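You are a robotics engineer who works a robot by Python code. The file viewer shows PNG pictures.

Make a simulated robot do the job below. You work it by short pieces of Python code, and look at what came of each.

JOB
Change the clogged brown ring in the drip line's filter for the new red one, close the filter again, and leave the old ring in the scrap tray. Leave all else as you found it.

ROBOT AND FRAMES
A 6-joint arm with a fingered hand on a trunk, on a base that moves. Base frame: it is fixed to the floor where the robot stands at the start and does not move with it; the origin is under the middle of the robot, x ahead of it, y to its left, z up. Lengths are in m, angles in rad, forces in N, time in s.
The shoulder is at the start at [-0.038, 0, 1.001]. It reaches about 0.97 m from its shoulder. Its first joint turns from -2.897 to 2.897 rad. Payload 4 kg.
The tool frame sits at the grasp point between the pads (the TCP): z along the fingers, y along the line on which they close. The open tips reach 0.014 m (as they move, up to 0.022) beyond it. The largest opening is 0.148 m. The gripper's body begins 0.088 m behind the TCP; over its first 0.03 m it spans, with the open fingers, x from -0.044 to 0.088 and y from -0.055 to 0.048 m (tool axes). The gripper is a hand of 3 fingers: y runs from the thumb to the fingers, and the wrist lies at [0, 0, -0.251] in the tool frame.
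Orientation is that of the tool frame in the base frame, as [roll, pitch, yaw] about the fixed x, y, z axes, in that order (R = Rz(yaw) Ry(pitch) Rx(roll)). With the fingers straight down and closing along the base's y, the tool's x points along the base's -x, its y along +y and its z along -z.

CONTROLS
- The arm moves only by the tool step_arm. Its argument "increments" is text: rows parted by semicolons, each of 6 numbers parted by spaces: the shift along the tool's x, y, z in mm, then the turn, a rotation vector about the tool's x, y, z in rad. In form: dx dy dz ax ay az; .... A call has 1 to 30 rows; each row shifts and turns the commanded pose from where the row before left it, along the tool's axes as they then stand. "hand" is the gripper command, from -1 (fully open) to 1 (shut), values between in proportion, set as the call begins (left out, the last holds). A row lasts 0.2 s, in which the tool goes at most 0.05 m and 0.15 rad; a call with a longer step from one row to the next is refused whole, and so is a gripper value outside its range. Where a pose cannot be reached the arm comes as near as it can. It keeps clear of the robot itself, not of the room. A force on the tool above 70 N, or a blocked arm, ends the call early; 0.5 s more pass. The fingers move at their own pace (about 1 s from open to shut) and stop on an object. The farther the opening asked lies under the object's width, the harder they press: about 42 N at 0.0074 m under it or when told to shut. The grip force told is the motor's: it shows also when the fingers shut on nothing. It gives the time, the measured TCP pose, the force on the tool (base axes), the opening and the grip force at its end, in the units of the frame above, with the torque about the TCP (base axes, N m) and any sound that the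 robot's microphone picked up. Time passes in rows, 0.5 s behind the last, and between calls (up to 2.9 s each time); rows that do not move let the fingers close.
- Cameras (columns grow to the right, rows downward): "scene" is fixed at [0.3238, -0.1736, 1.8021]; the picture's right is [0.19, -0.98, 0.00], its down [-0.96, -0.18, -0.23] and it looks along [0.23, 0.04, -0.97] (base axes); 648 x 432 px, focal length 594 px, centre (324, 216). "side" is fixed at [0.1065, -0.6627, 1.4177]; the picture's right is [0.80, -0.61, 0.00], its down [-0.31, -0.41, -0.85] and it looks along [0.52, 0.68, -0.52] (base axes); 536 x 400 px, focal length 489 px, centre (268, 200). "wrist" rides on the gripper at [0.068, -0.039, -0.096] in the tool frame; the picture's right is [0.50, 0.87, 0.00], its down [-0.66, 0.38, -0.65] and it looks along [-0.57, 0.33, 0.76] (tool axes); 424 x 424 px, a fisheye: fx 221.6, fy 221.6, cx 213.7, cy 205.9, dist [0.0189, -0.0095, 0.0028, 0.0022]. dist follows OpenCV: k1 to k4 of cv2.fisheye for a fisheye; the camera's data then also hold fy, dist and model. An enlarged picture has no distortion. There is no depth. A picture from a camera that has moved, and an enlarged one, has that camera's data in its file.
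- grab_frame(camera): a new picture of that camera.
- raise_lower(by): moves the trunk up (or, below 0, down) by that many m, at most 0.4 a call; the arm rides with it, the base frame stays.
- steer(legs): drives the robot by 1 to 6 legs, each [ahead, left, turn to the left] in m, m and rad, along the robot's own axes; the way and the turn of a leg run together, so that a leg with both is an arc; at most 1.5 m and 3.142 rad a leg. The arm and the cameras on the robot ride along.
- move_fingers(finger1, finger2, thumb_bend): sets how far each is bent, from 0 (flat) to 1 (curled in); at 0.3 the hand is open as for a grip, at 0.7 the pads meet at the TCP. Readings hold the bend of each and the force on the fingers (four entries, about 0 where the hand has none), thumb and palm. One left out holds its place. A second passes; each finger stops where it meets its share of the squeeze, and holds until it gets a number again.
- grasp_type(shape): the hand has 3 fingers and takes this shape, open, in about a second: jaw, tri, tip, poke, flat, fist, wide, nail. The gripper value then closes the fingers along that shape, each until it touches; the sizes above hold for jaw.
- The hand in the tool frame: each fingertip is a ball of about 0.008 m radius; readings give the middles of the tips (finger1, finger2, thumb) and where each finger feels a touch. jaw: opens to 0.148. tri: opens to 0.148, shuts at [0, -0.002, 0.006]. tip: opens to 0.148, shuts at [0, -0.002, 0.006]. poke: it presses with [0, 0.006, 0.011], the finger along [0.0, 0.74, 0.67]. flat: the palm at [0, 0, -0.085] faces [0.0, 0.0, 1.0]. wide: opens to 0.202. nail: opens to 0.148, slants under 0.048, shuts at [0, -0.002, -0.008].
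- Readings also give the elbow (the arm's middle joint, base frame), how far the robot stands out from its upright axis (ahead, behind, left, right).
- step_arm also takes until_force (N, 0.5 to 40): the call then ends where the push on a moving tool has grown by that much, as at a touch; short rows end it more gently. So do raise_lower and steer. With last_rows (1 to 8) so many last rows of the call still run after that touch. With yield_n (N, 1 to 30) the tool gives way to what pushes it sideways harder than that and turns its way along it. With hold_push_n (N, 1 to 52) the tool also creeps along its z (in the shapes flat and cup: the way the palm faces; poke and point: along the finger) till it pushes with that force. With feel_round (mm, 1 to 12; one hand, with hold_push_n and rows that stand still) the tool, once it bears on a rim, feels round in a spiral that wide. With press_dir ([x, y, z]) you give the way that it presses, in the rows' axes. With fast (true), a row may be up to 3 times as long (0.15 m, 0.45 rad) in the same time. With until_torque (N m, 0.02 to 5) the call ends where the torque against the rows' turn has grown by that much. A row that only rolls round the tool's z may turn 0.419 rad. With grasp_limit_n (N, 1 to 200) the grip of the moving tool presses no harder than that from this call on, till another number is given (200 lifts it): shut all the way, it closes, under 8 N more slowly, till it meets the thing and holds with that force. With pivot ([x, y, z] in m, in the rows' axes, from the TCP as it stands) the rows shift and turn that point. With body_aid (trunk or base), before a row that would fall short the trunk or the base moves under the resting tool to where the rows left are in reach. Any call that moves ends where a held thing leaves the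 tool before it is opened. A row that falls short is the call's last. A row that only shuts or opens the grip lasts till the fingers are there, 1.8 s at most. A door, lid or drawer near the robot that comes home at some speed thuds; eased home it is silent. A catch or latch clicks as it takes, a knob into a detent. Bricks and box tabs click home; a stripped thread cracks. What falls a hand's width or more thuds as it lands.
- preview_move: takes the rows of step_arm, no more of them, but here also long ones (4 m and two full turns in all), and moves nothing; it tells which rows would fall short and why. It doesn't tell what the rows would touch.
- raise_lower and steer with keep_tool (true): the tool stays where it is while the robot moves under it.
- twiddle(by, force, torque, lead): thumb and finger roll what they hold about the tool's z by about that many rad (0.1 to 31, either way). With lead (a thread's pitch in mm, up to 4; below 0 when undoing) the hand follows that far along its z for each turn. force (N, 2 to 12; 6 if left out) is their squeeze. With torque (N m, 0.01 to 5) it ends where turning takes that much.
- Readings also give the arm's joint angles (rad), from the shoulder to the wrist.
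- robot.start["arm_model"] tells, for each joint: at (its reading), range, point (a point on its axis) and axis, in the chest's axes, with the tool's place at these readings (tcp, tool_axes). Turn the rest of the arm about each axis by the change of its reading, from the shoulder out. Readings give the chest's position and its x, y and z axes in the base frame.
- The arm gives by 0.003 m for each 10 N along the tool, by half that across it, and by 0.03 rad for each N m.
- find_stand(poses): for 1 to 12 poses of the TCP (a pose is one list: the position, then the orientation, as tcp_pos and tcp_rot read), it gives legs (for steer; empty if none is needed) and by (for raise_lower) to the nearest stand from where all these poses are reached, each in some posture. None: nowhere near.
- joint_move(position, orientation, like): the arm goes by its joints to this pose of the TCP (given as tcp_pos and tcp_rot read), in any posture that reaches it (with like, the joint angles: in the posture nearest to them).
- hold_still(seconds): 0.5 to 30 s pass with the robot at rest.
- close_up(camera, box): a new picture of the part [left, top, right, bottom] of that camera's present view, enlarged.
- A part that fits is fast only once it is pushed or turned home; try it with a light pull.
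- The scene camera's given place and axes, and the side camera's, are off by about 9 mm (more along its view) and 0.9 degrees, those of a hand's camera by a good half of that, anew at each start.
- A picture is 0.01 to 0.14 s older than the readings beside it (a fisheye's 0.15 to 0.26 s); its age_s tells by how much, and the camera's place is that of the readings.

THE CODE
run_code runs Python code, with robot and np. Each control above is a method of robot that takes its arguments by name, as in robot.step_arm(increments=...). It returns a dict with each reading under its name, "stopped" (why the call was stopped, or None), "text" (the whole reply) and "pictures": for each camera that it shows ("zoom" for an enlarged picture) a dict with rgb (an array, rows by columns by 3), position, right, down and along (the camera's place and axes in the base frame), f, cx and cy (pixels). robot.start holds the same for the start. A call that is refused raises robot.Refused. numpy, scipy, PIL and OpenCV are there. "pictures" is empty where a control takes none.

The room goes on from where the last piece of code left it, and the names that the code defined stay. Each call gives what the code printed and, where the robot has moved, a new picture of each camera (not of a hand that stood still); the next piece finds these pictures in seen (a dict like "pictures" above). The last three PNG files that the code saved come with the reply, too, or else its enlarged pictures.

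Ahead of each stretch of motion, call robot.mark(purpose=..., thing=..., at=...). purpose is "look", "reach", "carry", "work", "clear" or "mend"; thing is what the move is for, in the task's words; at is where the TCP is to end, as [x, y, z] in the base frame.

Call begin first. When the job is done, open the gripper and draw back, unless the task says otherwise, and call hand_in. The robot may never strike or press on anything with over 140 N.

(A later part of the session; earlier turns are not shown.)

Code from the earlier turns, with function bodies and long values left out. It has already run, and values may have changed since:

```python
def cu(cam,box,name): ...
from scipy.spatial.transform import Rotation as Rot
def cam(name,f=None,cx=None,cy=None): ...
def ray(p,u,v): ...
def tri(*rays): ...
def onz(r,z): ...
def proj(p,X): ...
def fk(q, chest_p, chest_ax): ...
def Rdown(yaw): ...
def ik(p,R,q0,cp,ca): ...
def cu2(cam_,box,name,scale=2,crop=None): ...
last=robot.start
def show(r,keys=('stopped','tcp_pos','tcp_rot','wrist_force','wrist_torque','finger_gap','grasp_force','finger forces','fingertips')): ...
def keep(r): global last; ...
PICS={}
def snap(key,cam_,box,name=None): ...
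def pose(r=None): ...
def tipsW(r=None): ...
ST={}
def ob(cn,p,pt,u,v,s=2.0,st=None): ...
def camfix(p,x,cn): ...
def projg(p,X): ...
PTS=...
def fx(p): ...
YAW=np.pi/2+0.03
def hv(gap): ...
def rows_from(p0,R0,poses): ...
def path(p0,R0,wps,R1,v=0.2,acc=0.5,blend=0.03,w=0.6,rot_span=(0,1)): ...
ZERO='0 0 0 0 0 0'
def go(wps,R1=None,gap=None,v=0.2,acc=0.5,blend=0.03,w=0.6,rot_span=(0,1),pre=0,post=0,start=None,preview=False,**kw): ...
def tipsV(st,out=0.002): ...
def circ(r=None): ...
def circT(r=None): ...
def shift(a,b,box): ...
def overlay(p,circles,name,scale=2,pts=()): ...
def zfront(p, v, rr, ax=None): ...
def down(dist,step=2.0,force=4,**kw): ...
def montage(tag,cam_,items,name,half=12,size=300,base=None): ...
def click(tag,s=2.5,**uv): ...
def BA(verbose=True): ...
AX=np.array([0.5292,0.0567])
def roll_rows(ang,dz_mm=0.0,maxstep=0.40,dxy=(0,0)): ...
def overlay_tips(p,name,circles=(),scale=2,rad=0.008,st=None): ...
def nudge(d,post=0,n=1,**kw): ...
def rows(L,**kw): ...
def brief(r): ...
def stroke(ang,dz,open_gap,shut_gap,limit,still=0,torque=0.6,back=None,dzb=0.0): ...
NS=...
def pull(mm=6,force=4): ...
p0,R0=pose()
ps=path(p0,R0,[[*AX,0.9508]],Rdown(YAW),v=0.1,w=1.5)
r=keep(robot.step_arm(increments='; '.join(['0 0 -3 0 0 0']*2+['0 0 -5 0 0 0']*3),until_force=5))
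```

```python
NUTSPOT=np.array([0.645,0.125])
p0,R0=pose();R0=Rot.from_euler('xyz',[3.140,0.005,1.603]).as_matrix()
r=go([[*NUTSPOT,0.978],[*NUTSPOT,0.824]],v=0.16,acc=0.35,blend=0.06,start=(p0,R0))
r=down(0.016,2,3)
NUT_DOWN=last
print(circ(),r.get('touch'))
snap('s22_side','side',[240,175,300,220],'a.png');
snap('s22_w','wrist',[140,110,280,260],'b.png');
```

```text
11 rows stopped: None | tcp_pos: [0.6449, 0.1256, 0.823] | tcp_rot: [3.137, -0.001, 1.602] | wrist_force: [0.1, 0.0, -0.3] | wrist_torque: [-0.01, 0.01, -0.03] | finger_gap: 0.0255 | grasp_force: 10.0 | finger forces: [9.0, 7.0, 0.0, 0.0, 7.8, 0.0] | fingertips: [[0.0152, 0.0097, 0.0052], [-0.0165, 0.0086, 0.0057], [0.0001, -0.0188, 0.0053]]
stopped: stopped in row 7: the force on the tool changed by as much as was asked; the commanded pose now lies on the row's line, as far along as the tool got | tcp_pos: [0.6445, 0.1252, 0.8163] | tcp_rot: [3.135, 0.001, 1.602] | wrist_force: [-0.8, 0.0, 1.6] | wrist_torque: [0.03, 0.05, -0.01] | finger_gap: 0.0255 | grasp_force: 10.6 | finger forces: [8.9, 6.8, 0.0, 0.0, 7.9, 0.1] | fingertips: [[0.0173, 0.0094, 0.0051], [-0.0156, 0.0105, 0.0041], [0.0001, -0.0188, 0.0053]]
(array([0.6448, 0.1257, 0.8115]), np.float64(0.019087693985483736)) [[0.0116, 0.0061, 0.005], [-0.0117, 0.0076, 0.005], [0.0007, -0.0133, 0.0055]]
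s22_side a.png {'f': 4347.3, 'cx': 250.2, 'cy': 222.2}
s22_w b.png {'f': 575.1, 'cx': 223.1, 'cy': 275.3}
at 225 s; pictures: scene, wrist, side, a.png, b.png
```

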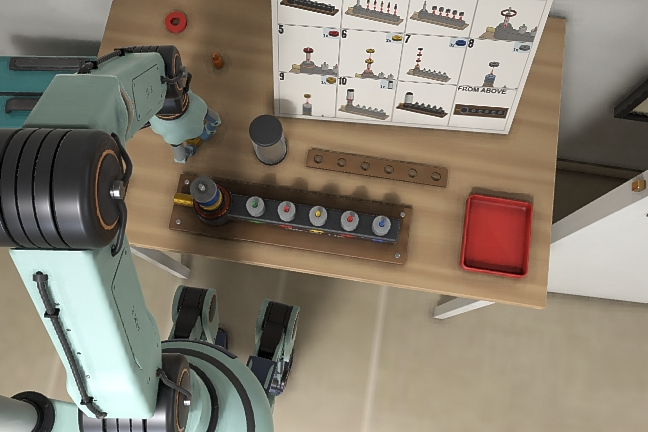

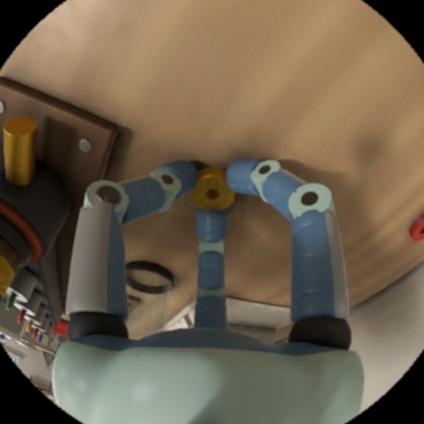

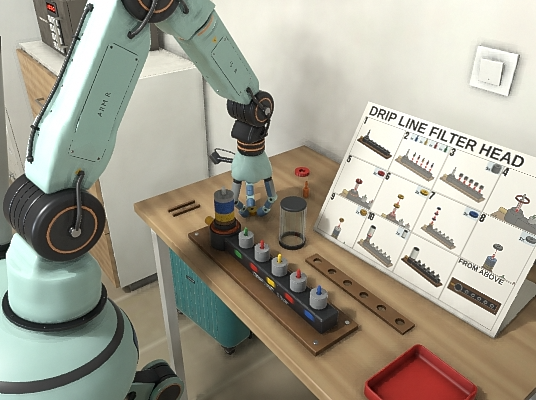

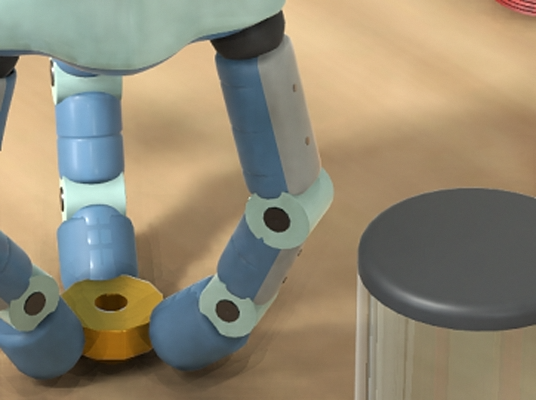

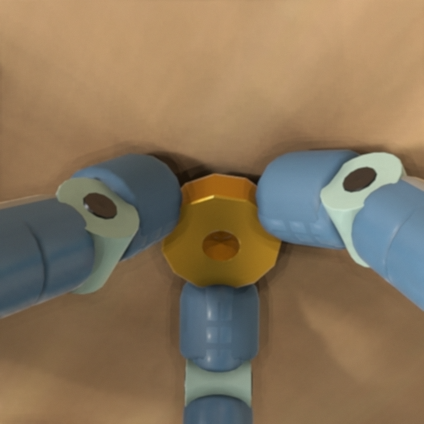

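```python
robot.mark(purpose='clear',thing="the filter's brass nut",at=[*NUTSPOT,0.86])
r=rows([ZERO],hand=hv(0.062))
robot.mark(purpose='reach',thing="the stack of good rings above the brown ring",at=[*AX,0.8875])
p0,R0=pose();R0=Rot.from_euler('xyz',[3.138,0.0005,1.602]).as_matrix()
r=go([[p0[0],p0[1],0.985],[*AX,0.985],[*AX,0.8878]],v=0.16,acc=0.35,blend=[0.06,0.025],start=(p0,R0),post=2)
snap('s23_side','side',[190,180,260,240],'a.png');
snap('s23_w','wrist',[130,100,290,280],'b.png');
snap('s23_nut','side',[235,190,275,220],'c.png');
overlay_tips(PICS['s23_side'],'a.png',[(*AX,0.8934,0.02),(*AX,0.8755,0.02)])
print(tipsW())
```

```text
stopped: None | tcp_pos: [0.6445, 0.1253, 0.8159] | tcp_rot: [3.135, 0.001, 1.602] | wrist_force: [0.1, -0.2, 0.2] | wrist_torque: [-0.02, -0.01, -0.03] | finger_gap: 0.0628 | grasp_force: 0.0 | finger forces: [0.1, 0.1, 0.0, 0.1, 0.0, 0.0] | fingertips: [[0.0331, 0.0188, 0.0061], [-0.0332, 0.019, 0.0047], [0.0003, -0.0379, 0.0062]]
16 rows stopped: None | tcp_pos: [0.5296, 0.0585, 0.8865] | tcp_rot: [3.141, 0.002, 1.602] | wrist_force: [-0.6, 0.6, 0.0] | wrist_torque: [0.0, 0.02, -0.02] | finger_gap: 0.0632 | grasp_force: 0.0 | finger forces: [0.0, 0.1, 0.2, 0.0, 0.1, 0.0] | fingertips: [[0.0331, 0.0188, 0.0061], [-0.034, 0.0184, 0.0051], [0.0003, -0.0379, 0.0062]]
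s23_side a.png {'f': 3260.5, 'cx': 554.7, 'cy': 133.3}
s23_w b.png {'f': 467.3, 'cx': 221.5, 'cy': 253.6}
s23_nut c.png {'f': 6521.0, 'cx': 441.3, 'cy': 133.3}
[[0.5474 0.0922 0.8803]
 [0.5491 0.0251 0.8815]
 [0.4917 0.0576 0.8803]]
at 230 s; pictures: scene, wrist, side, b.png, c.png, a.png
```

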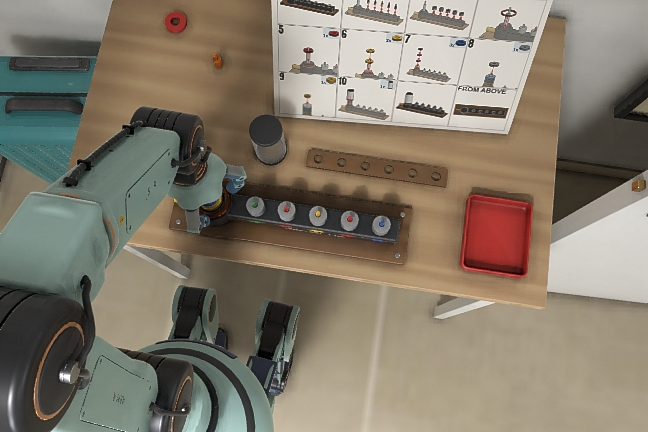

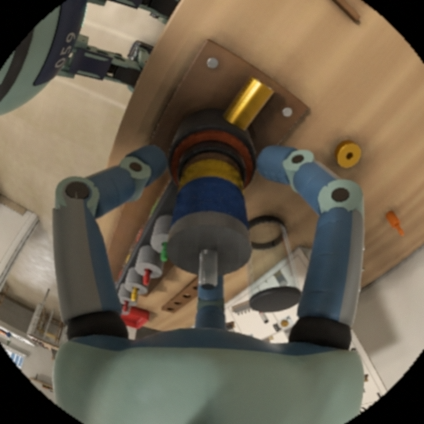

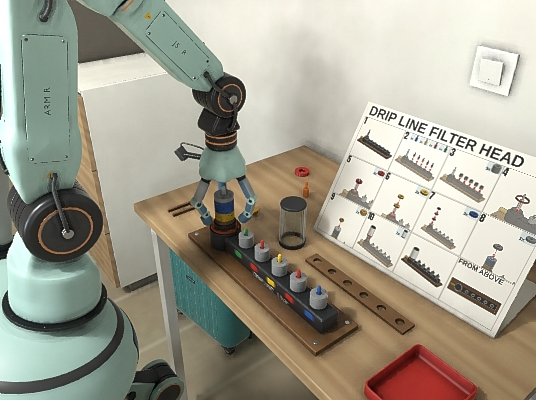

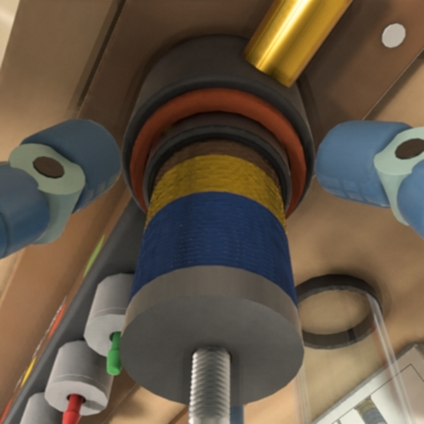

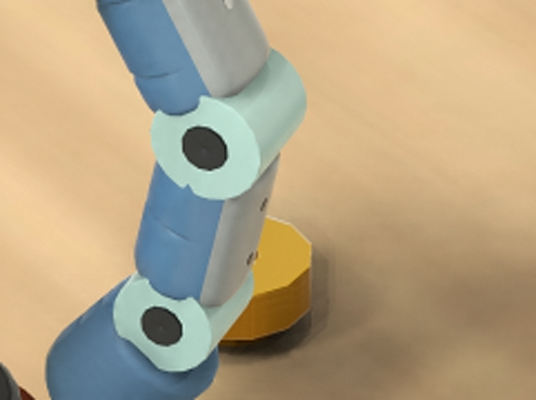

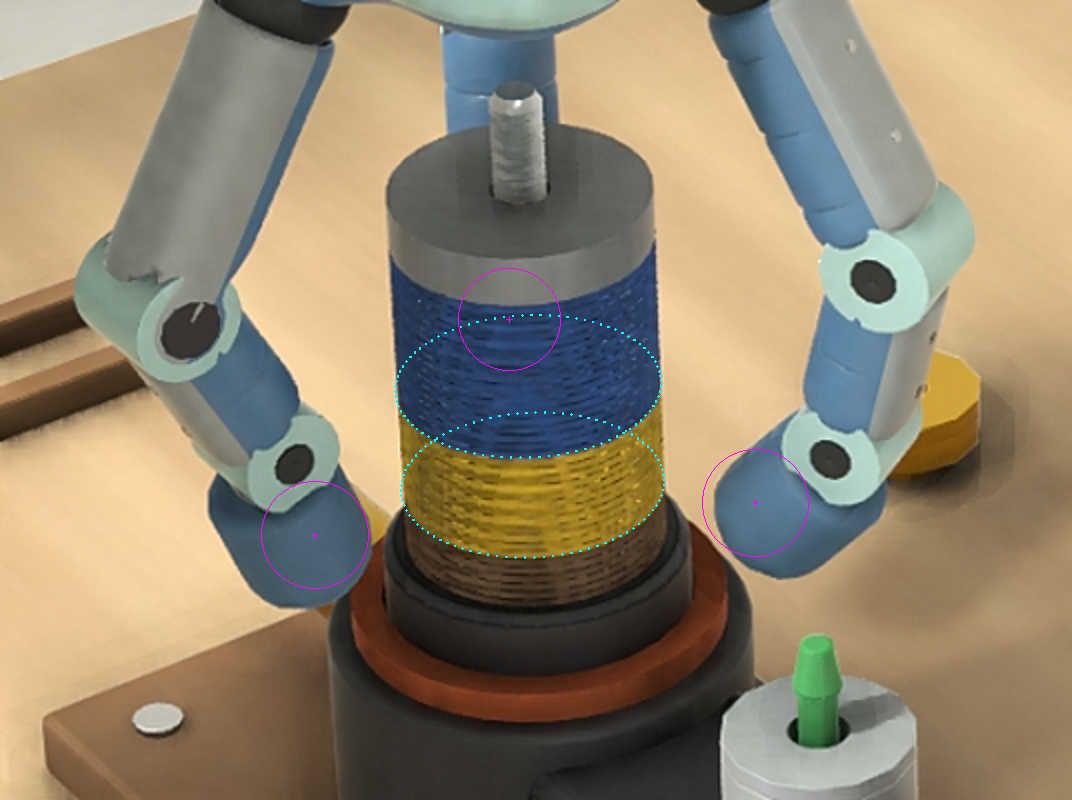

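```python
r=rows([ZERO]*4,hand=hv(0.034),grasp_limit_n=10);print(circ(),circT(),r.get('touch'))
STACK_GRIP=last
snap('s24_side','side',[190,180,260,240],'a.png');
robot.mark(purpose='carry',thing="the stack of good rings",at=[0.510,0.2364,0.818])
r=keep(robot.step_arm(increments='; '.join(['0 0 -2 0 0 0']+['0 0 -3.5 0 0 0']*2+['0 0 -2 0 0 0']+[ZERO]),until_force=8));brief(r)
snap('s25_side','side',[190,180,260,240],'b.png');
snap('s25_w','wrist',[130,100,290,280],'c.png');
```

```text
stopped: None | tcp_pos: [0.5296, 0.0585, 0.8866] | tcp_rot: [3.141, 0.002, 1.602] | wrist_force: [0.2, 0.9, -0.3] | wrist_torque: [-0.02, -0.03, -0.02] | finger_gap: 0.0395 | grasp_force: 9.7 | finger forces: [7.0, 7.5, 0.0, 0.1, 7.5, 0.0] | fingertips: [[0.0211, 0.0116, 0.0051], [-0.0229, 0.0137, 0.0044], [-0.0002, -0.0257, 0.0043]]
(array([0.5294, 0.057 , 0.882 ]), np.float64(0.025515606291041746)) [-0.0015 -0.0002  0.0046] [[0.0158, 0.0102, 0.005], [-0.0192, 0.0089, 0.0054], [0.0004, -0.0203, 0.0045]]
s24_side a.png {'f': 3260.5, 'cx': 554.7, 'cy': 133.3}
  t 232.4 tcp [0.5293, 0.0563, 0.8978] F [-0.6, -0.6, -0.3] Tz 0.01 ff [6.9, 7.2, 7.6] c [-1.5142 -0.2179] q7 -0.031 
s25_side b.png {'f': 3260.5, 'cx': 554.7, 'cy': 133.3}
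s25_w c.png {'f': 467.3, 'cx': 221.5, 'cy': 253.6}
at 232 s; pictures: scene, wrist, side, a.png, b.png, c.png
```

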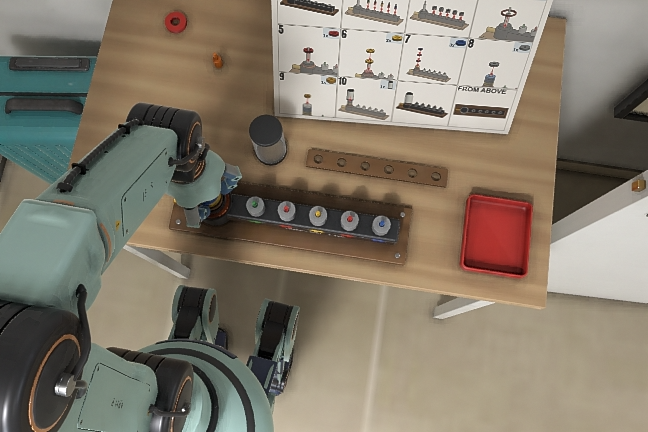

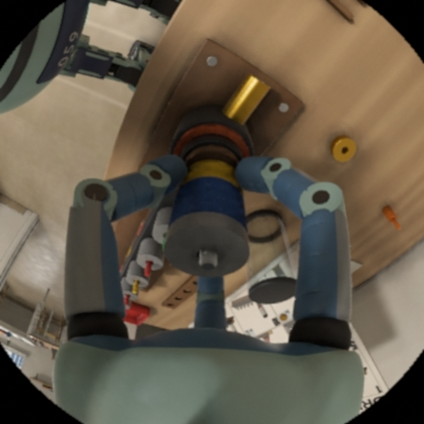

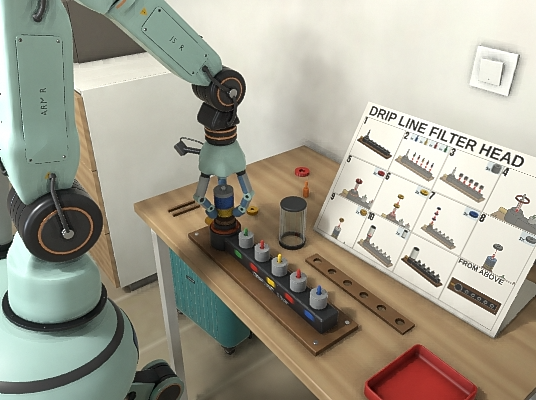

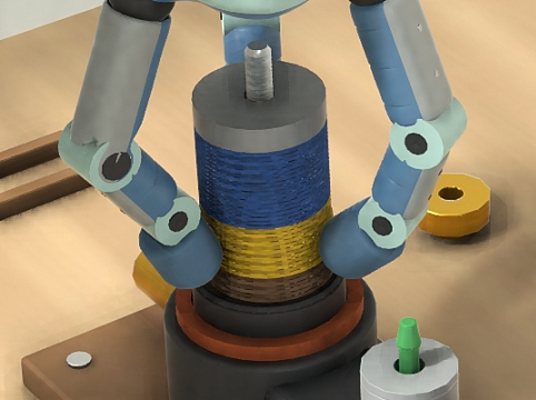

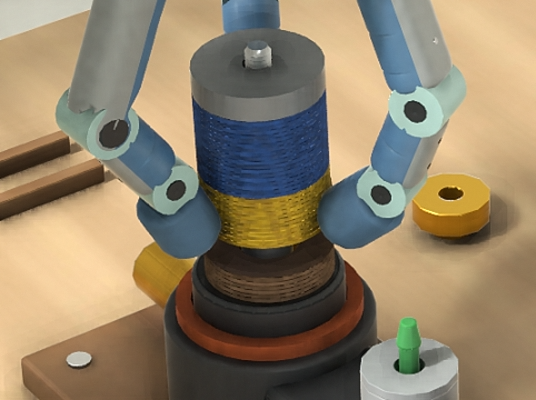

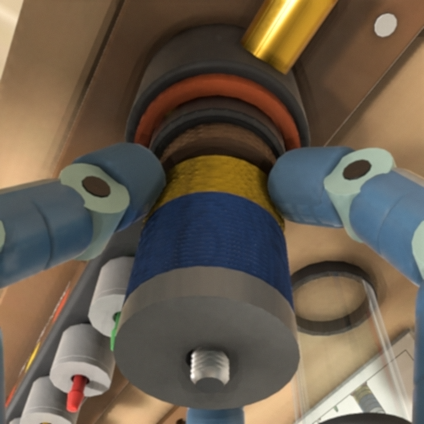

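```python
p0,R0=pose()
r=go([p0[0],p0[1],0.972],R1=R0,v=0.04,acc=0.1,post=2)
print(circ(),circT())
ST['s26']=last
snap('s26_side','side',[185,135,265,215],'a.png');
snap('s26_w','wrist',[130,100,290,280],'b.png');
snap('s26_low','side',[195,180,255,235],'c.png');
```

```text
14 rows stopped: None | tcp_pos: [0.5303, 0.057, 0.9728] | tcp_rot: [3.141, 0.002, 1.602] | wrist_force: [0.4, 0.6, -0.8] | wrist_torque: [-0.03, 0.04, 0.03] | finger_gap: 0.0391 | grasp_force: 9.9 | finger forces: [6.8, 7.2, 0.0, 0.0, 7.3, 0.1] | fingertips: [[0.0211, 0.0116, 0.0051], [-0.0213, 0.0123, 0.0048], [-0.0002, -0.0257, 0.0043]]
(array([0.5294, 0.0566, 0.9681]), np.float64(0.0247959073563052)) [-0.0003 -0.0009  0.0047]
s26_side a.png {'f': 2445.4, 'cx': 483.0, 'cy': 325.0}
s26_w b.png {'f': 467.3, 'cx': 221.5, 'cy': 253.6}
s26_low c.png {'f': 3556.9, 'cx': 580.7, 'cy': 145.5}
at 235 s; pictures: scene, wrist, side, a.png, b.png, c.png
```

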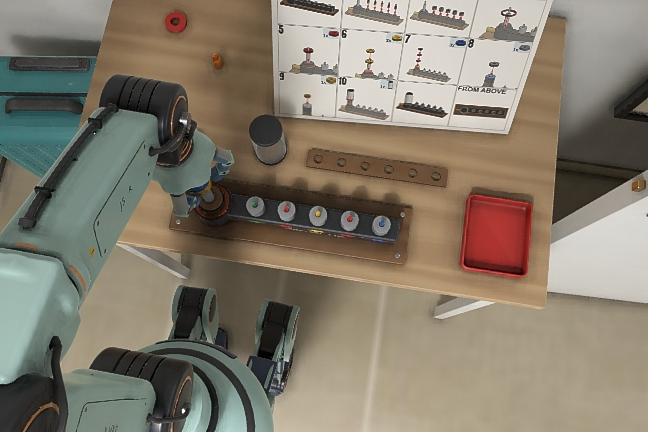

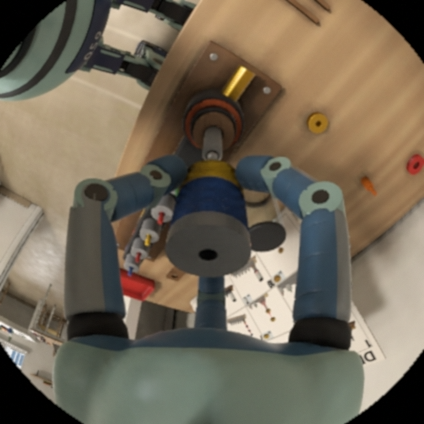

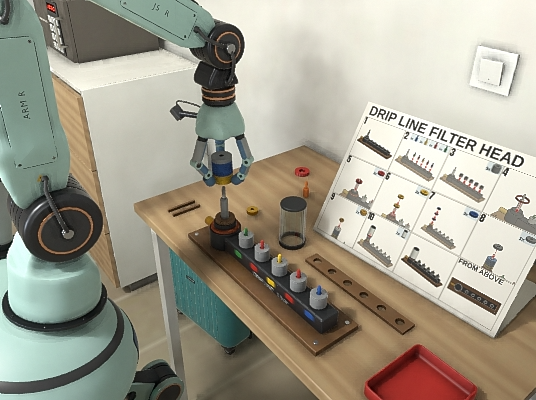

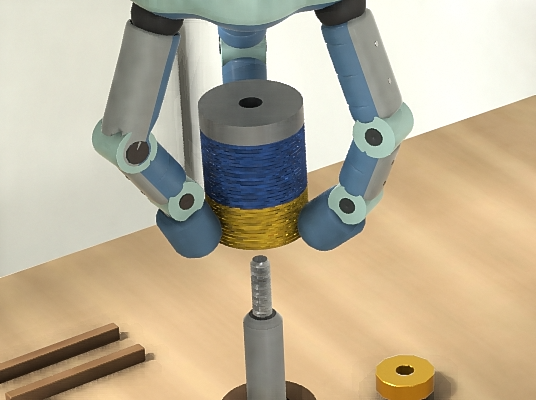

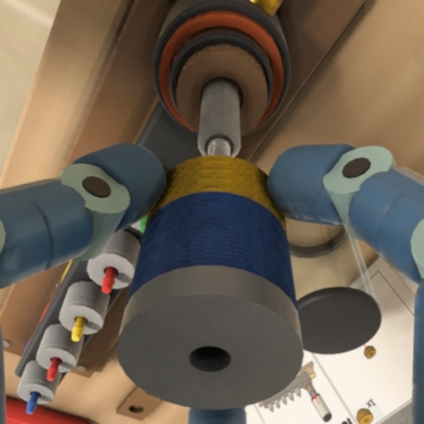

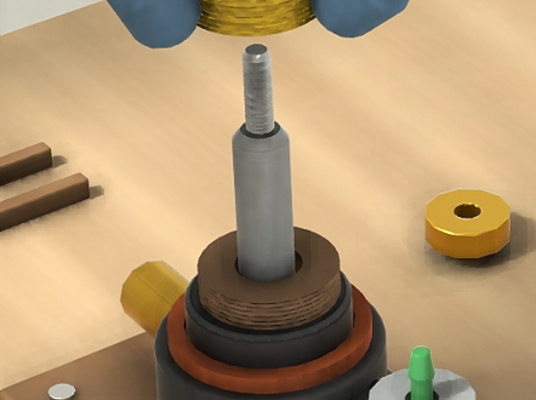

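```python
REST=np.array([0.5105,0.2364])
p0,R0=pose()
r=go([[*REST,0.975],[*REST,0.834]],R1=R0,v=0.085,acc=0.1,blend=0.075,post=2)
print(circ(),circT())
ST['s27']=last
snap('s27_side','side',[145,150,225,225],'a.png');
snap('s27_w','wrist',[130,90,290,280],'b.png');
montage('m27','wrist',['rAn','rBn','rAf','rBf','scrNL','scrFL'],'c.png',half=20)
```

```text
24 rows stopped: None | tcp_pos: [0.5114, 0.2371, 0.8333] | tcp_rot: [-3.139, -0.004, 1.602] | wrist_force: [0.4, -0.1, 0.1] | wrist_torque: [-0.02, 0.05, 0.04] | finger_gap: 0.0386 | grasp_force: 9.9 | finger forces: [6.5, 7.3, 0.0, 0.0, 7.3, 0.1] | fingertips: [[0.0211, 0.0116, 0.0051], [-0.0213, 0.0123, 0.0048], [0.0003, -0.0253, 0.0049]]
(array([0.5108, 0.2368, 0.8284]), np.float64(0.024662667927916795)) [-0.0003 -0.0006  0.0049]
s27_side a.png {'f': 2608.4, 'cx': 710.7, 'cy': 266.7}
s27_w b.png {'f': 437.6, 'cx': 221.0, 'cy': 264.4}
{'rAn': 1582, 'rBn': 1582, 'rAf': 1582, 'rBf': 1582, 'scrNL': 1582, 'scrFL': 1582}
at 240 s; pictures: scene, wrist, side, a.png, b.png, c.png
```

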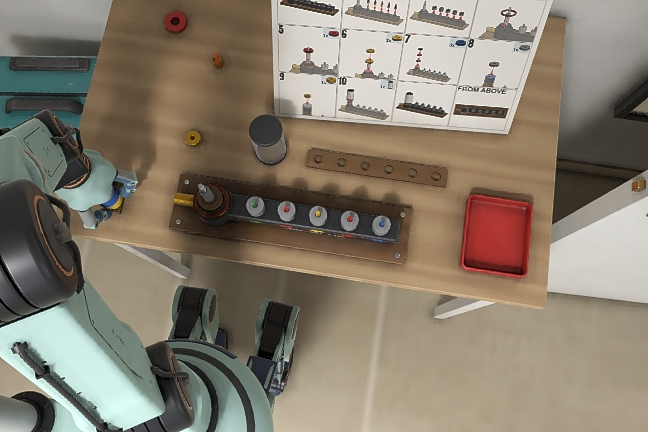

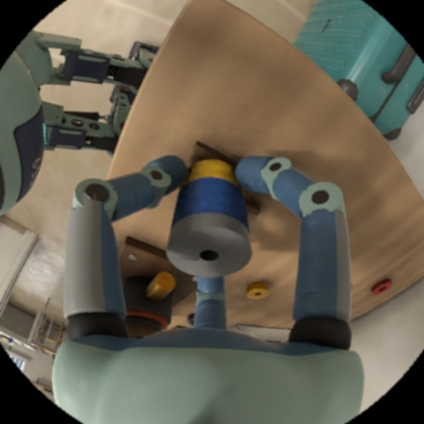

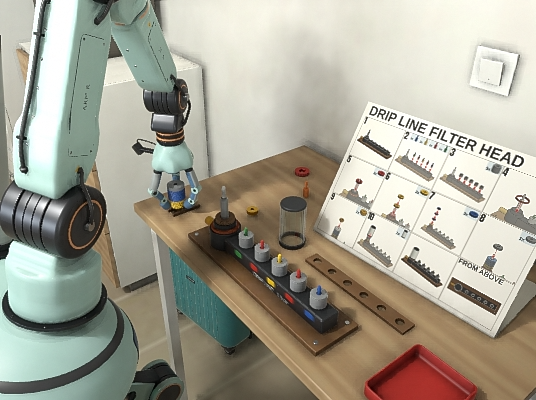

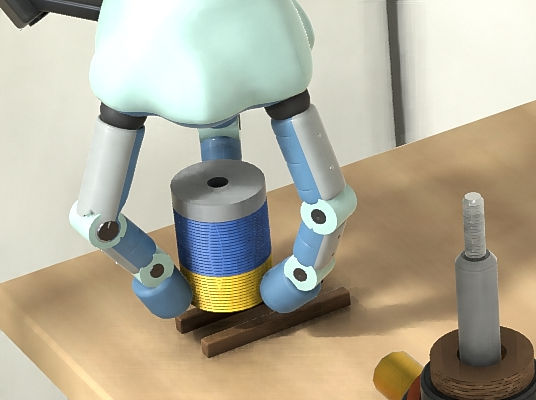

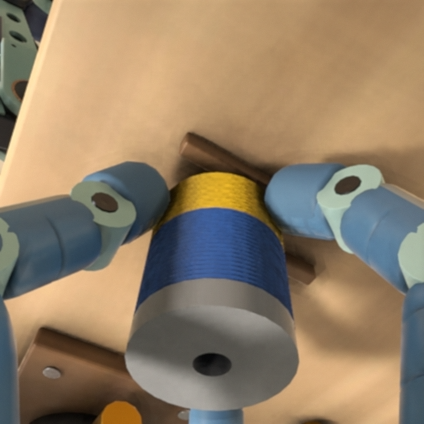

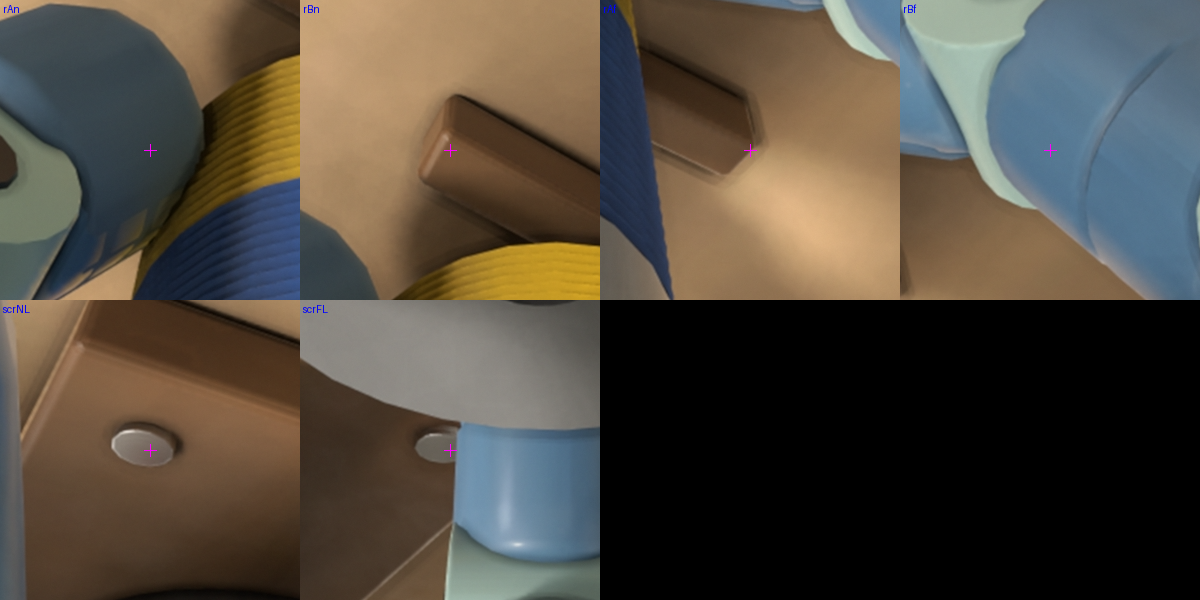

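```python
r=down(0.024,2,3)
STACK_DOWN=last
print(circ(),r.get('touch'))
snap('s28_side','side',[155,170,215,222],'a.png');
snap('s28_w','wrist',[130,90,290,280],'b.png');
```

```text
stopped: stopped in row 10: the force on the tool changed by as much as was asked; the commanded pose now lies on the row's line, as far along as the tool got | tcp_pos: [0.5104, 0.2371, 0.8181] | tcp_rot: [-3.139, -0.004, 1.602] | wrist_force: [-0.3, 0.3, 0.8] | wrist_torque: [0.03, 0.02, 0.01] | finger_gap: 0.0386 | grasp_force: 10.3 | finger forces: [6.7, 7.6, 0.0, 0.0, 7.5, 0.0] | fingertips: [[0.0211, 0.0116, 0.0051], [-0.0213, 0.0123, 0.0048], [0.0003, -0.0253, 0.0049]]
(array([0.5098, 0.2368, 0.8132]), np.float64(0.02466266792791792)) [[0.0162, 0.011, 0.0055], [-0.0181, 0.0106, 0.0051], [-0.0007, -0.0202, 0.0047]]
s28_side a.png {'f': 3762.1, 'cx': 906.5, 'cy': 230.8}
s28_w b.png {'f': 437.6, 'cx': 221.0, 'cy': 264.4}
at 243 s; pictures: scene, wrist, side, a.png, b.png
```

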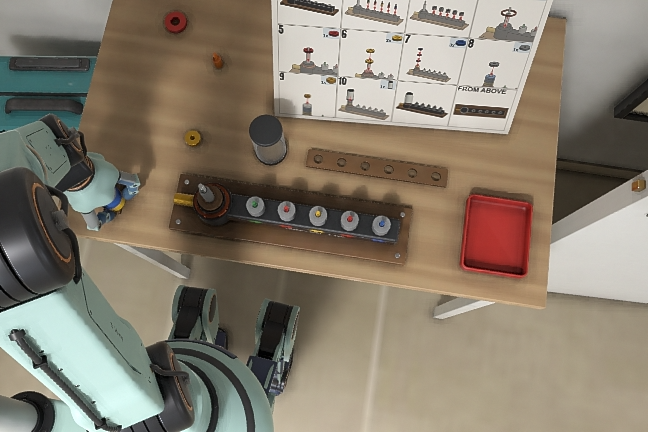

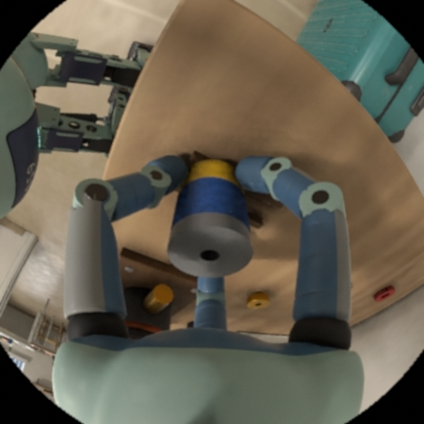

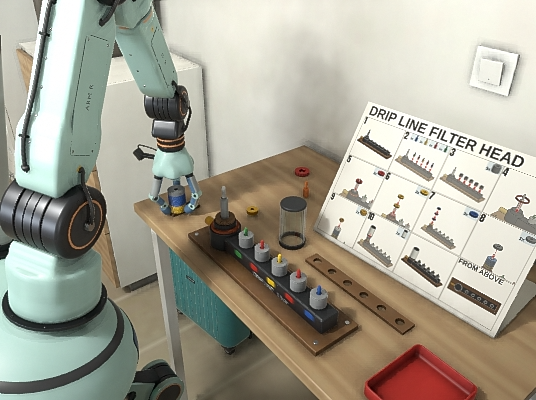

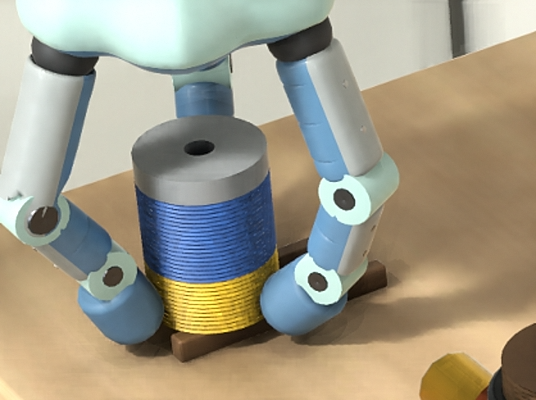

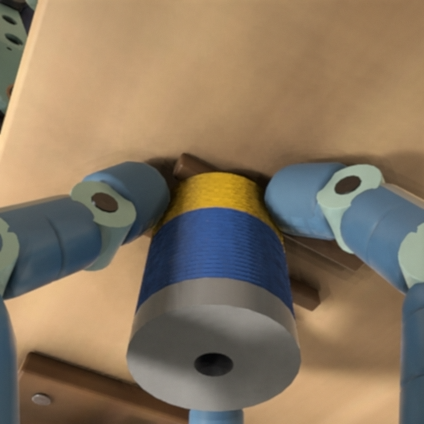

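```python
robot.mark(purpose='clear',thing="the stack of good rings",at=[*REST,0.90])
r=rows([ZERO],hand=hv(0.062))
snap('s29_side','side',[155,170,215,222],'c.png');
robot.mark(purpose='reach',thing="the clogged brown ring",at=[*AX,0.879])
p0,R0=pose();R0=Rot.from_euler('xyz',[-3.140,-0.002,1.602]).as_matrix()
r=go([[p0[0],p0[1],0.99],[*AX,0.99],[*AX,0.8795]],v=0.16,acc=0.3,blend=[0.085,0.03],start=(p0,R0),post=2)
snap('s30_side','side',[195,195,255,240],'a.png');
snap('s30_w','wrist',[130,100,290,280],'b.png');
overlay_tips(PICS['s30_side'],'a.png',[(*AX,0.8755,0.02),(*AX,0.8665,0.02)])
print(tipsW())
```

```text
stopped: None | tcp_pos: [0.5103, 0.2371, 0.8179] | tcp_rot: [-3.139, -0.004, 1.602] | wrist_force: [0.4, 0.8, -0.2] | wrist_torque: [0.01, 0.02, 0.05] | finger_gap: 0.0614 | grasp_force: 0.1 | finger forces: [0.0, 0.0, 0.0, 0.0, 0.0, 0.0] | fingertips: [[0.0338, 0.0187, 0.0059], [-0.0326, 0.0191, 0.0056], [0.0001, -0.0388, 0.0067]]
s29_side c.png {'f': 3762.1, 'cx': 906.5, 'cy': 230.8}
18 rows stopped: None | tcp_pos: [0.5276, 0.0561, 0.8796] | tcp_rot: [3.14, -0.001, 1.597] | wrist_force: [0.5, -0.3, -0.6] | wrist_torque: [0.03, -0.02, 0.01] | finger_gap: 0.0612 | grasp_force: 0.2 | finger forces: [0.0, 0.0, 0.1, 0.1, 0.0, 0.0] | fingertips: [[0.0343, 0.0196, 0.0056], [-0.0326, 0.0191, 0.0056], [0.0001, -0.0388, 0.0067]]
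s30_side a.png {'f': 4347.3, 'cx': 650.2, 'cy': 44.4}
s30_w b.png {'f': 467.3, 'cx': 221.5, 'cy': 253.6}
[[0.5463 0.0909 0.8741]
 [0.5476 0.024  0.874 ]
 [0.4888 0.0552 0.8728]]
at 248 s; pictures: scene, wrist, side, c.png, b.png, a.png
```

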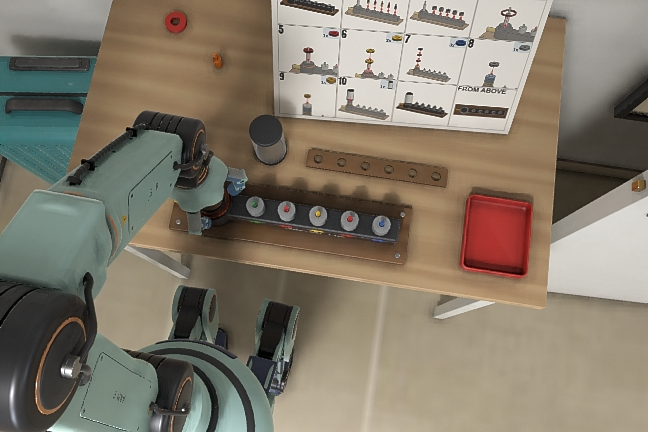

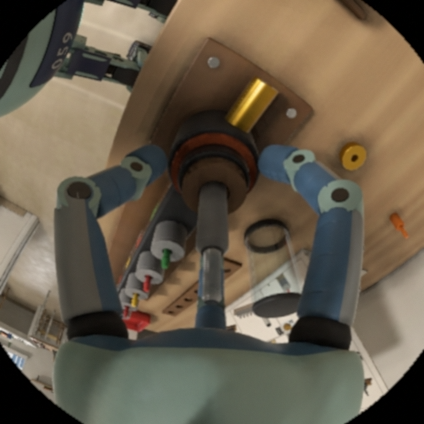

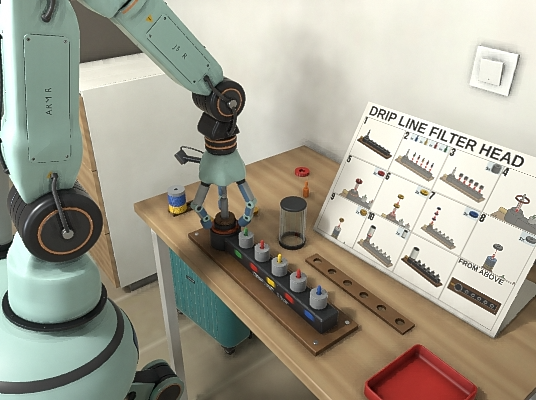

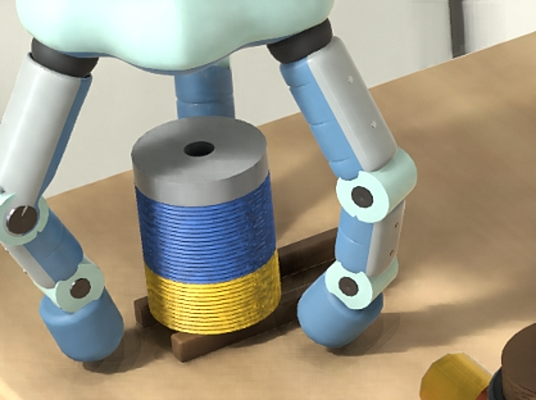

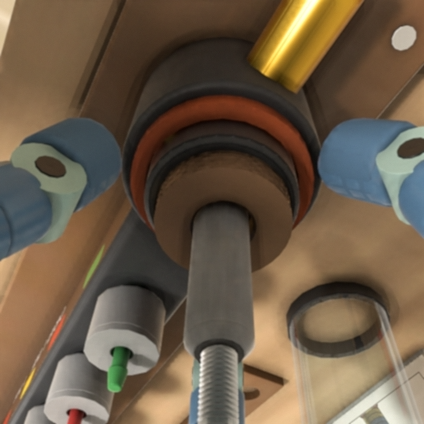

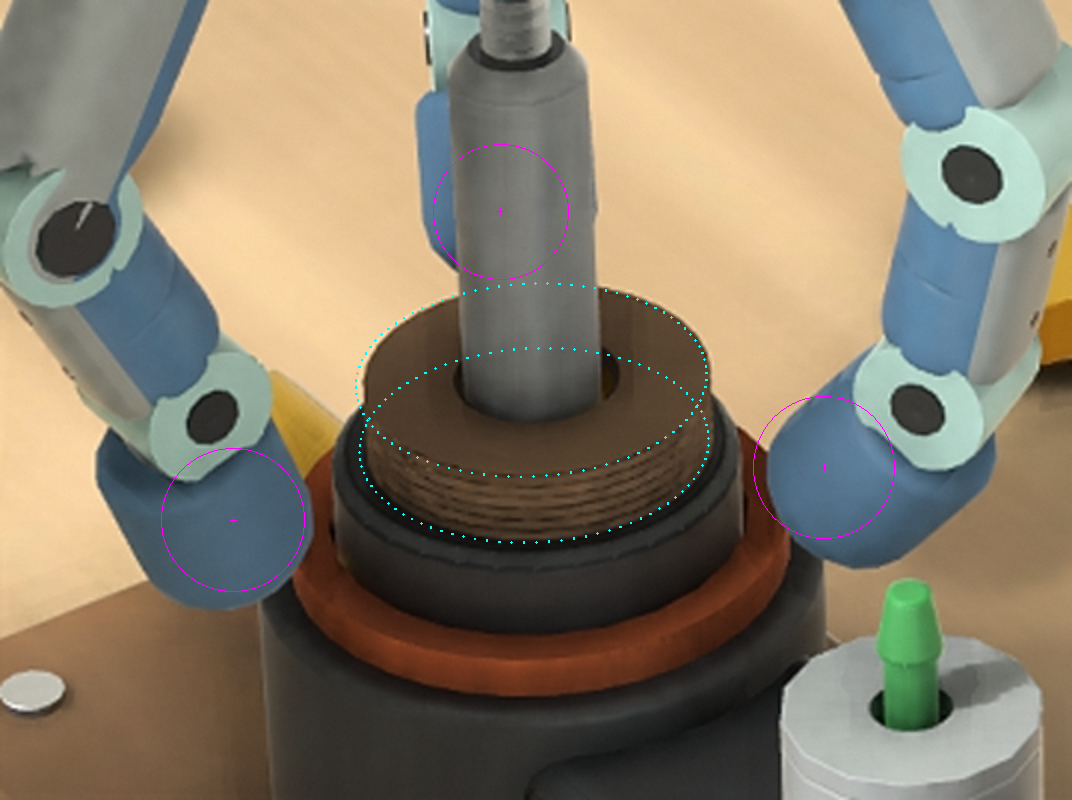

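```python
r=rows(['0 0 1.3 0 0 0']+[ZERO]*3,hand=hv(0.034),grasp_limit_n=8);print(circ(),circT(),r.get('touch'))
snap('s31_side','side',[195,195,255,240],'a.png');
robot.mark(purpose='carry',thing="the clogged brown ring",at=[0.56,-0.425,0.82])
r=keep(robot.step_arm(increments='; '.join(['0 0 -2 0 0 0']+['0 0 -4 0 0 0']*3),until_force=8));brief(r)
snap('s32_side','side',[195,190,255,235],'b.png');
snap('s32_w','wrist',[130,100,290,280],'c.png');
```

```text
stopped: None | tcp_pos: [0.5283, 0.0547, 0.8784] | tcp_rot: [3.14, -0.001, 1.597] | wrist_force: [0.7, 0.1, -0.1] | wrist_torque: [0.0, 0.03, 0.0] | finger_gap: 0.037 | grasp_force: 8.2 | finger forces: [5.6, 5.4, 0.0, 0.1, 5.1, 0.0] | fingertips: [[0.0231, 0.0126, 0.0061], [-0.0235, 0.0136, 0.0053], [0.0007, -0.0252, 0.0054]]
(array([0.5293, 0.0543, 0.8728]), np.float64(0.026249895306867055)) [-0.0005  0.001   0.0056] [[0.0171, 0.0113, 0.0056], [-0.0172, 0.0108, 0.0048], [0.0, -0.0193, 0.0063]]
s31_side a.png {'f': 4347.3, 'cx': 650.2, 'cy': 44.4}
  t 249.9 tcp [0.5282, 0.0572, 0.8921] F [-0.8, -1.4, 1.1] Tz 0.01 ff [6.2, 7.4, 6.6] c [-0.7391  0.8493] q7 -0.024 
s32_side b.png {'f': 4347.3, 'cx': 650.2, 'cy': 88.9}
s32_w c.png {'f': 467.3, 'cx': 221.5, 'cy': 253.6}
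at 250 s; pictures: scene, wrist, side, a.png, b.png, c.png
```

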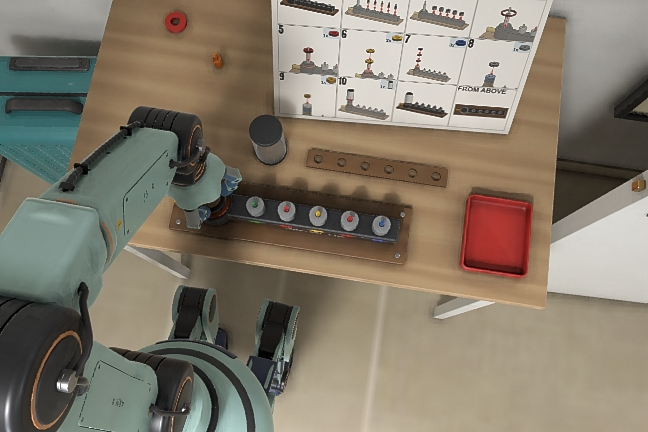

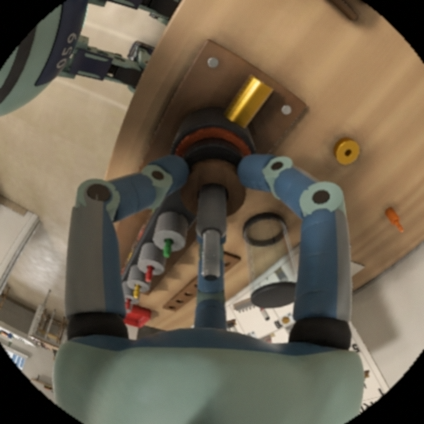

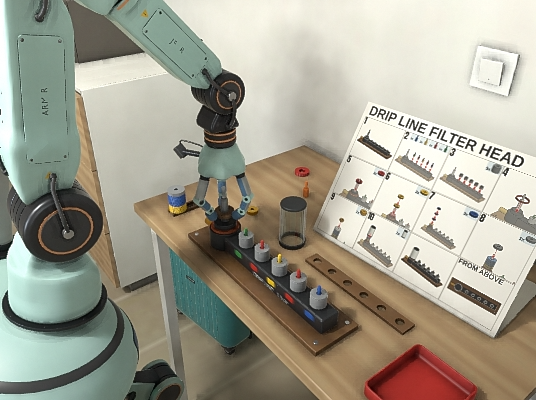

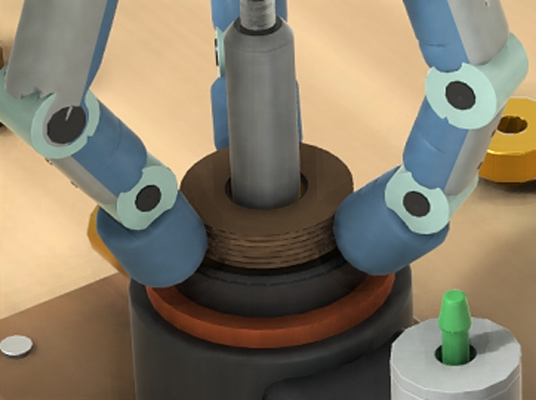

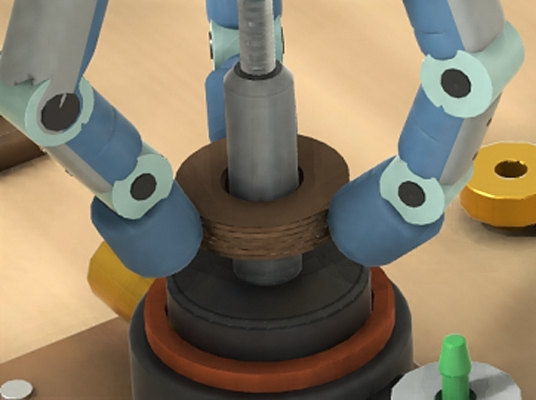

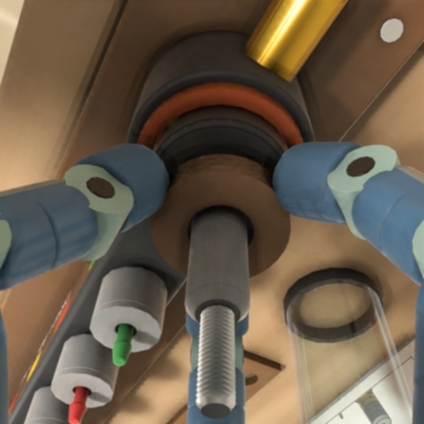

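```python
TRAY=np.array([0.563,-0.427])
p0,R0=pose()
go([[p0[0],p0[1],1.0],[*TRAY,0.965],[*TRAY,0.828]],v=0.2,acc=0.2,blend=[0.036,0.09],preview=True)
r=go([[p0[0],p0[1],1.0],[*TRAY,0.965],[*TRAY,0.828]],v=0.2,acc=0.2,blend=[0.036,0.09])
snap('s33_side','side',[350,300,500,400],'a.png');
snap('s33_scene','scene',[440,170,560,290],'b.png');
```

```text
23 every row is in reach
fingertips at the last pose, as now bent (base frame): [[0.575, -0.405, 0.823], [0.576, -0.45, 0.824], [0.537, -0.428, 0.823]]
23 rows stopped: None | tcp_pos: [0.5631, -0.4273, 0.828] | tcp_rot: [3.141, -0.001, 1.597] | wrist_force: [0.6, 0.0, -0.6] | wrist_torque: [-0.02, -0.02, 0.02] | finger_gap: 0.036 | grasp_force: 7.9 | finger forces: [7.4, 7.4, 0.0, 0.0, 5.7, 0.0] | fingertips: [[0.0224, 0.0129, 0.0066], [-0.023, 0.0126, 0.0061], [-0.0001, -0.0242, 0.0051]]
s33_side a.png {'f': 1747.6, 'cx': -293.0, 'cy': -314.7}
s33_scene b.png {'f': 2136.4, 'cx': -309.6, 'cy': 165.6}
at 255 s; pictures: scene, wrist, side, a.png, b.png
```

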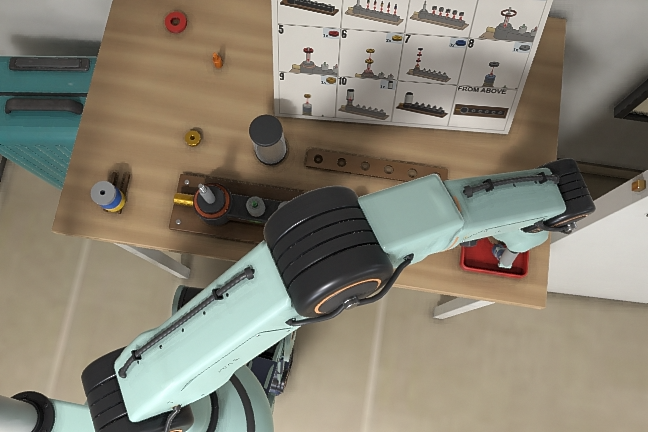

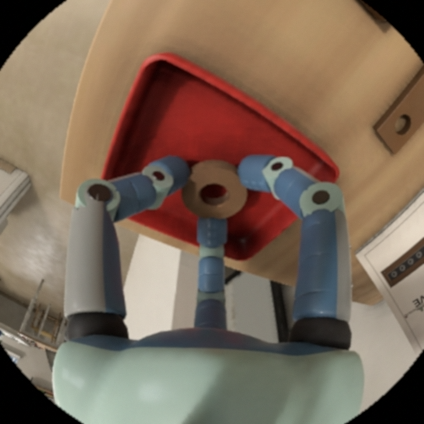

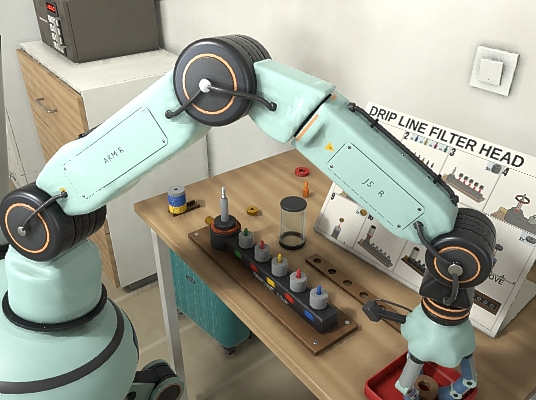

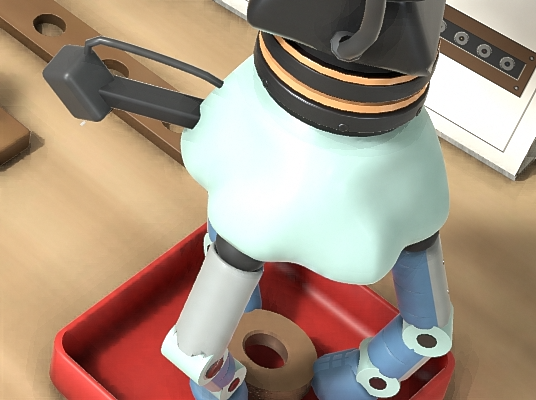

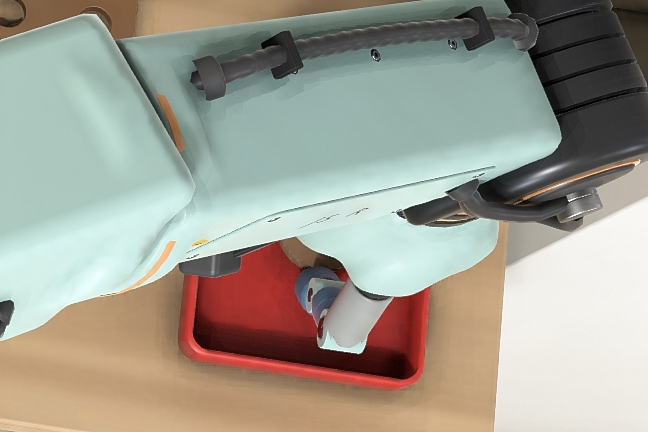

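```python
r=down(0.016,2,2.5)
TRAY_TOUCH=last
robot.mark(purpose='clear',thing="the clogged brown ring",at=[*TRAY,0.88])
r=rows([ZERO],hand=hv(0.050))
snap('s34_w','wrist',[130,100,290,280],'c.png');
RED=PTS['red'][:2].copy()
robot.mark(purpose='reach',thing="the new red ring",at=[*RED,0.88])
p0,R0=pose()
W=[[p0[0],p0[1],0.96],[0.60,-0.05,1.0],[0.68,0.15,0.98],[RED[0]-0.005,RED[1],0.90],[*RED,0.875]]
go(W,v=0.22,acc=0.4,blend=[0.08,0.1,0.1,0.02],preview=True)
r=go(W,v=0.22,acc=0.4,blend=[0.08,0.1,0.1,0.02])
r=keep(robot.grasp_type(shape='nail'));print(r['text'])
ST['s35']=last
snap('s35_side','side',[255,115,345,195],'a.png');
montage('m35','wrist',['red','orange','stud','bowl2'],'b.png',half=30,size=400)
```

```text
stopped: stopped in row 7: the force on the tool changed by as much as was asked; the commanded pose now lies on the row's line, as far along as the tool got | tcp_pos: [0.562, -0.4279, 0.819] | tcp_rot: [3.141, -0.001, 1.597] | wrist_force: [0.7, 0.0, 1.6] | wrist_torque: [0.02, 0.01, -0.03] | finger_gap: 0.0363 | grasp_force: 7.6 | finger forces: [8.7, 7.6, 0.1, 0.0, 5.9, 0.0] | fingertips: [[0.0224, 0.0129, 0.0066], [-0.023, 0.0126, 0.0061], [-0.0001, -0.0242, 0.0051]]
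stopped: None | tcp_pos: [0.5619, -0.4278, 0.819] | tcp_rot: [3.141, -0.001, 1.597] | wrist_force: [0.0, -0.4, 1.0] | wrist_torque: [0.04, 0.01, 0.01] | finger_gap: 0.0527 | grasp_force: 0.1 | finger forces: [0.4, 0.6, 0.0, 0.0, 0.1, 0.0] | fingertips: [[0.0312, 0.0187, 0.0064], [-0.03, 0.0166, 0.0061], [-0.0003, -0.0317, 0.0067]]
s34_w c.png {'f': 467.3, 'cx': 221.5, 'cy': 253.6}
24 every row is in reach
fingertips at the last pose, as now bent (base frame): [[0.884, 0.245, 0.868], [0.885, 0.184, 0.868], [0.835, 0.212, 0.868]]
24 rows stopped: None | tcp_pos: [0.8673, 0.2142, 0.8736] | tcp_rot: [-3.14, 0.003, 1.606] | wrist_force: [0.3, 0.1, -0.8] | wrist_torque: [0.02, 0.0, -0.01] | finger_gap: 0.0515 | grasp_force: 0.0 | finger forces: [0.0, 0.0, 0.0, 0.0, 0.0, 0.1] | fingertips: [[0.0287, 0.0165, 0.0063], [-0.0283, 0.0167, 0.0061], [-0.0003, -0.0317, 0.0067]]
time_s: 264.2
tcp_pos: [0.8673, 0.2142, 0.8738]
tcp_rot: [3.141, 0.002, 1.606]
wrist_force: [-0.2, 0.6, -0.2]
wrist_torque: [0.0, 0.0, 0.02]
finger_gap: 0.1379
grasp_force: 0.2
shape: nail
bend: [0.31, 0.31, 0.33]
finger forces: [0.0, 0.0, 0.0, 0.0, 0.0, 0.1]
fingertips: [[0.07, 0.0412, 0.0056], [-0.0697, 0.0398, 0.0062], [-0.0001, -0.0814, 0.0049]]
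joint angles: [-0.253, 0.754, 0.0, 0.922, -0.054, 1.274, 0.227]
elbow: [0.5383, 0.1277, 1.1916]
trunk travel left (down, up): [-0.15, 0.167]
robot x, y, heading: [0.2561, 0.0596, -0.003]
stands out: [0.666, 0.316, 0.354, 0.26]
chest position: [0.1898, 0.0578, 1.006]
chest axes: [[0.9806, -0.0031, -0.196], [0.0032, 1.0, 0.0], [0.196, -0.0006, 0.9806]]
s35_side a.png {'f': 2445.4, 'cx': 108.0, 'cy': 425.0}
{'red': 1445, 'orange': 1123}
at 264 s; pictures: scene, wrist, side, c.png, a.png, b.png
```

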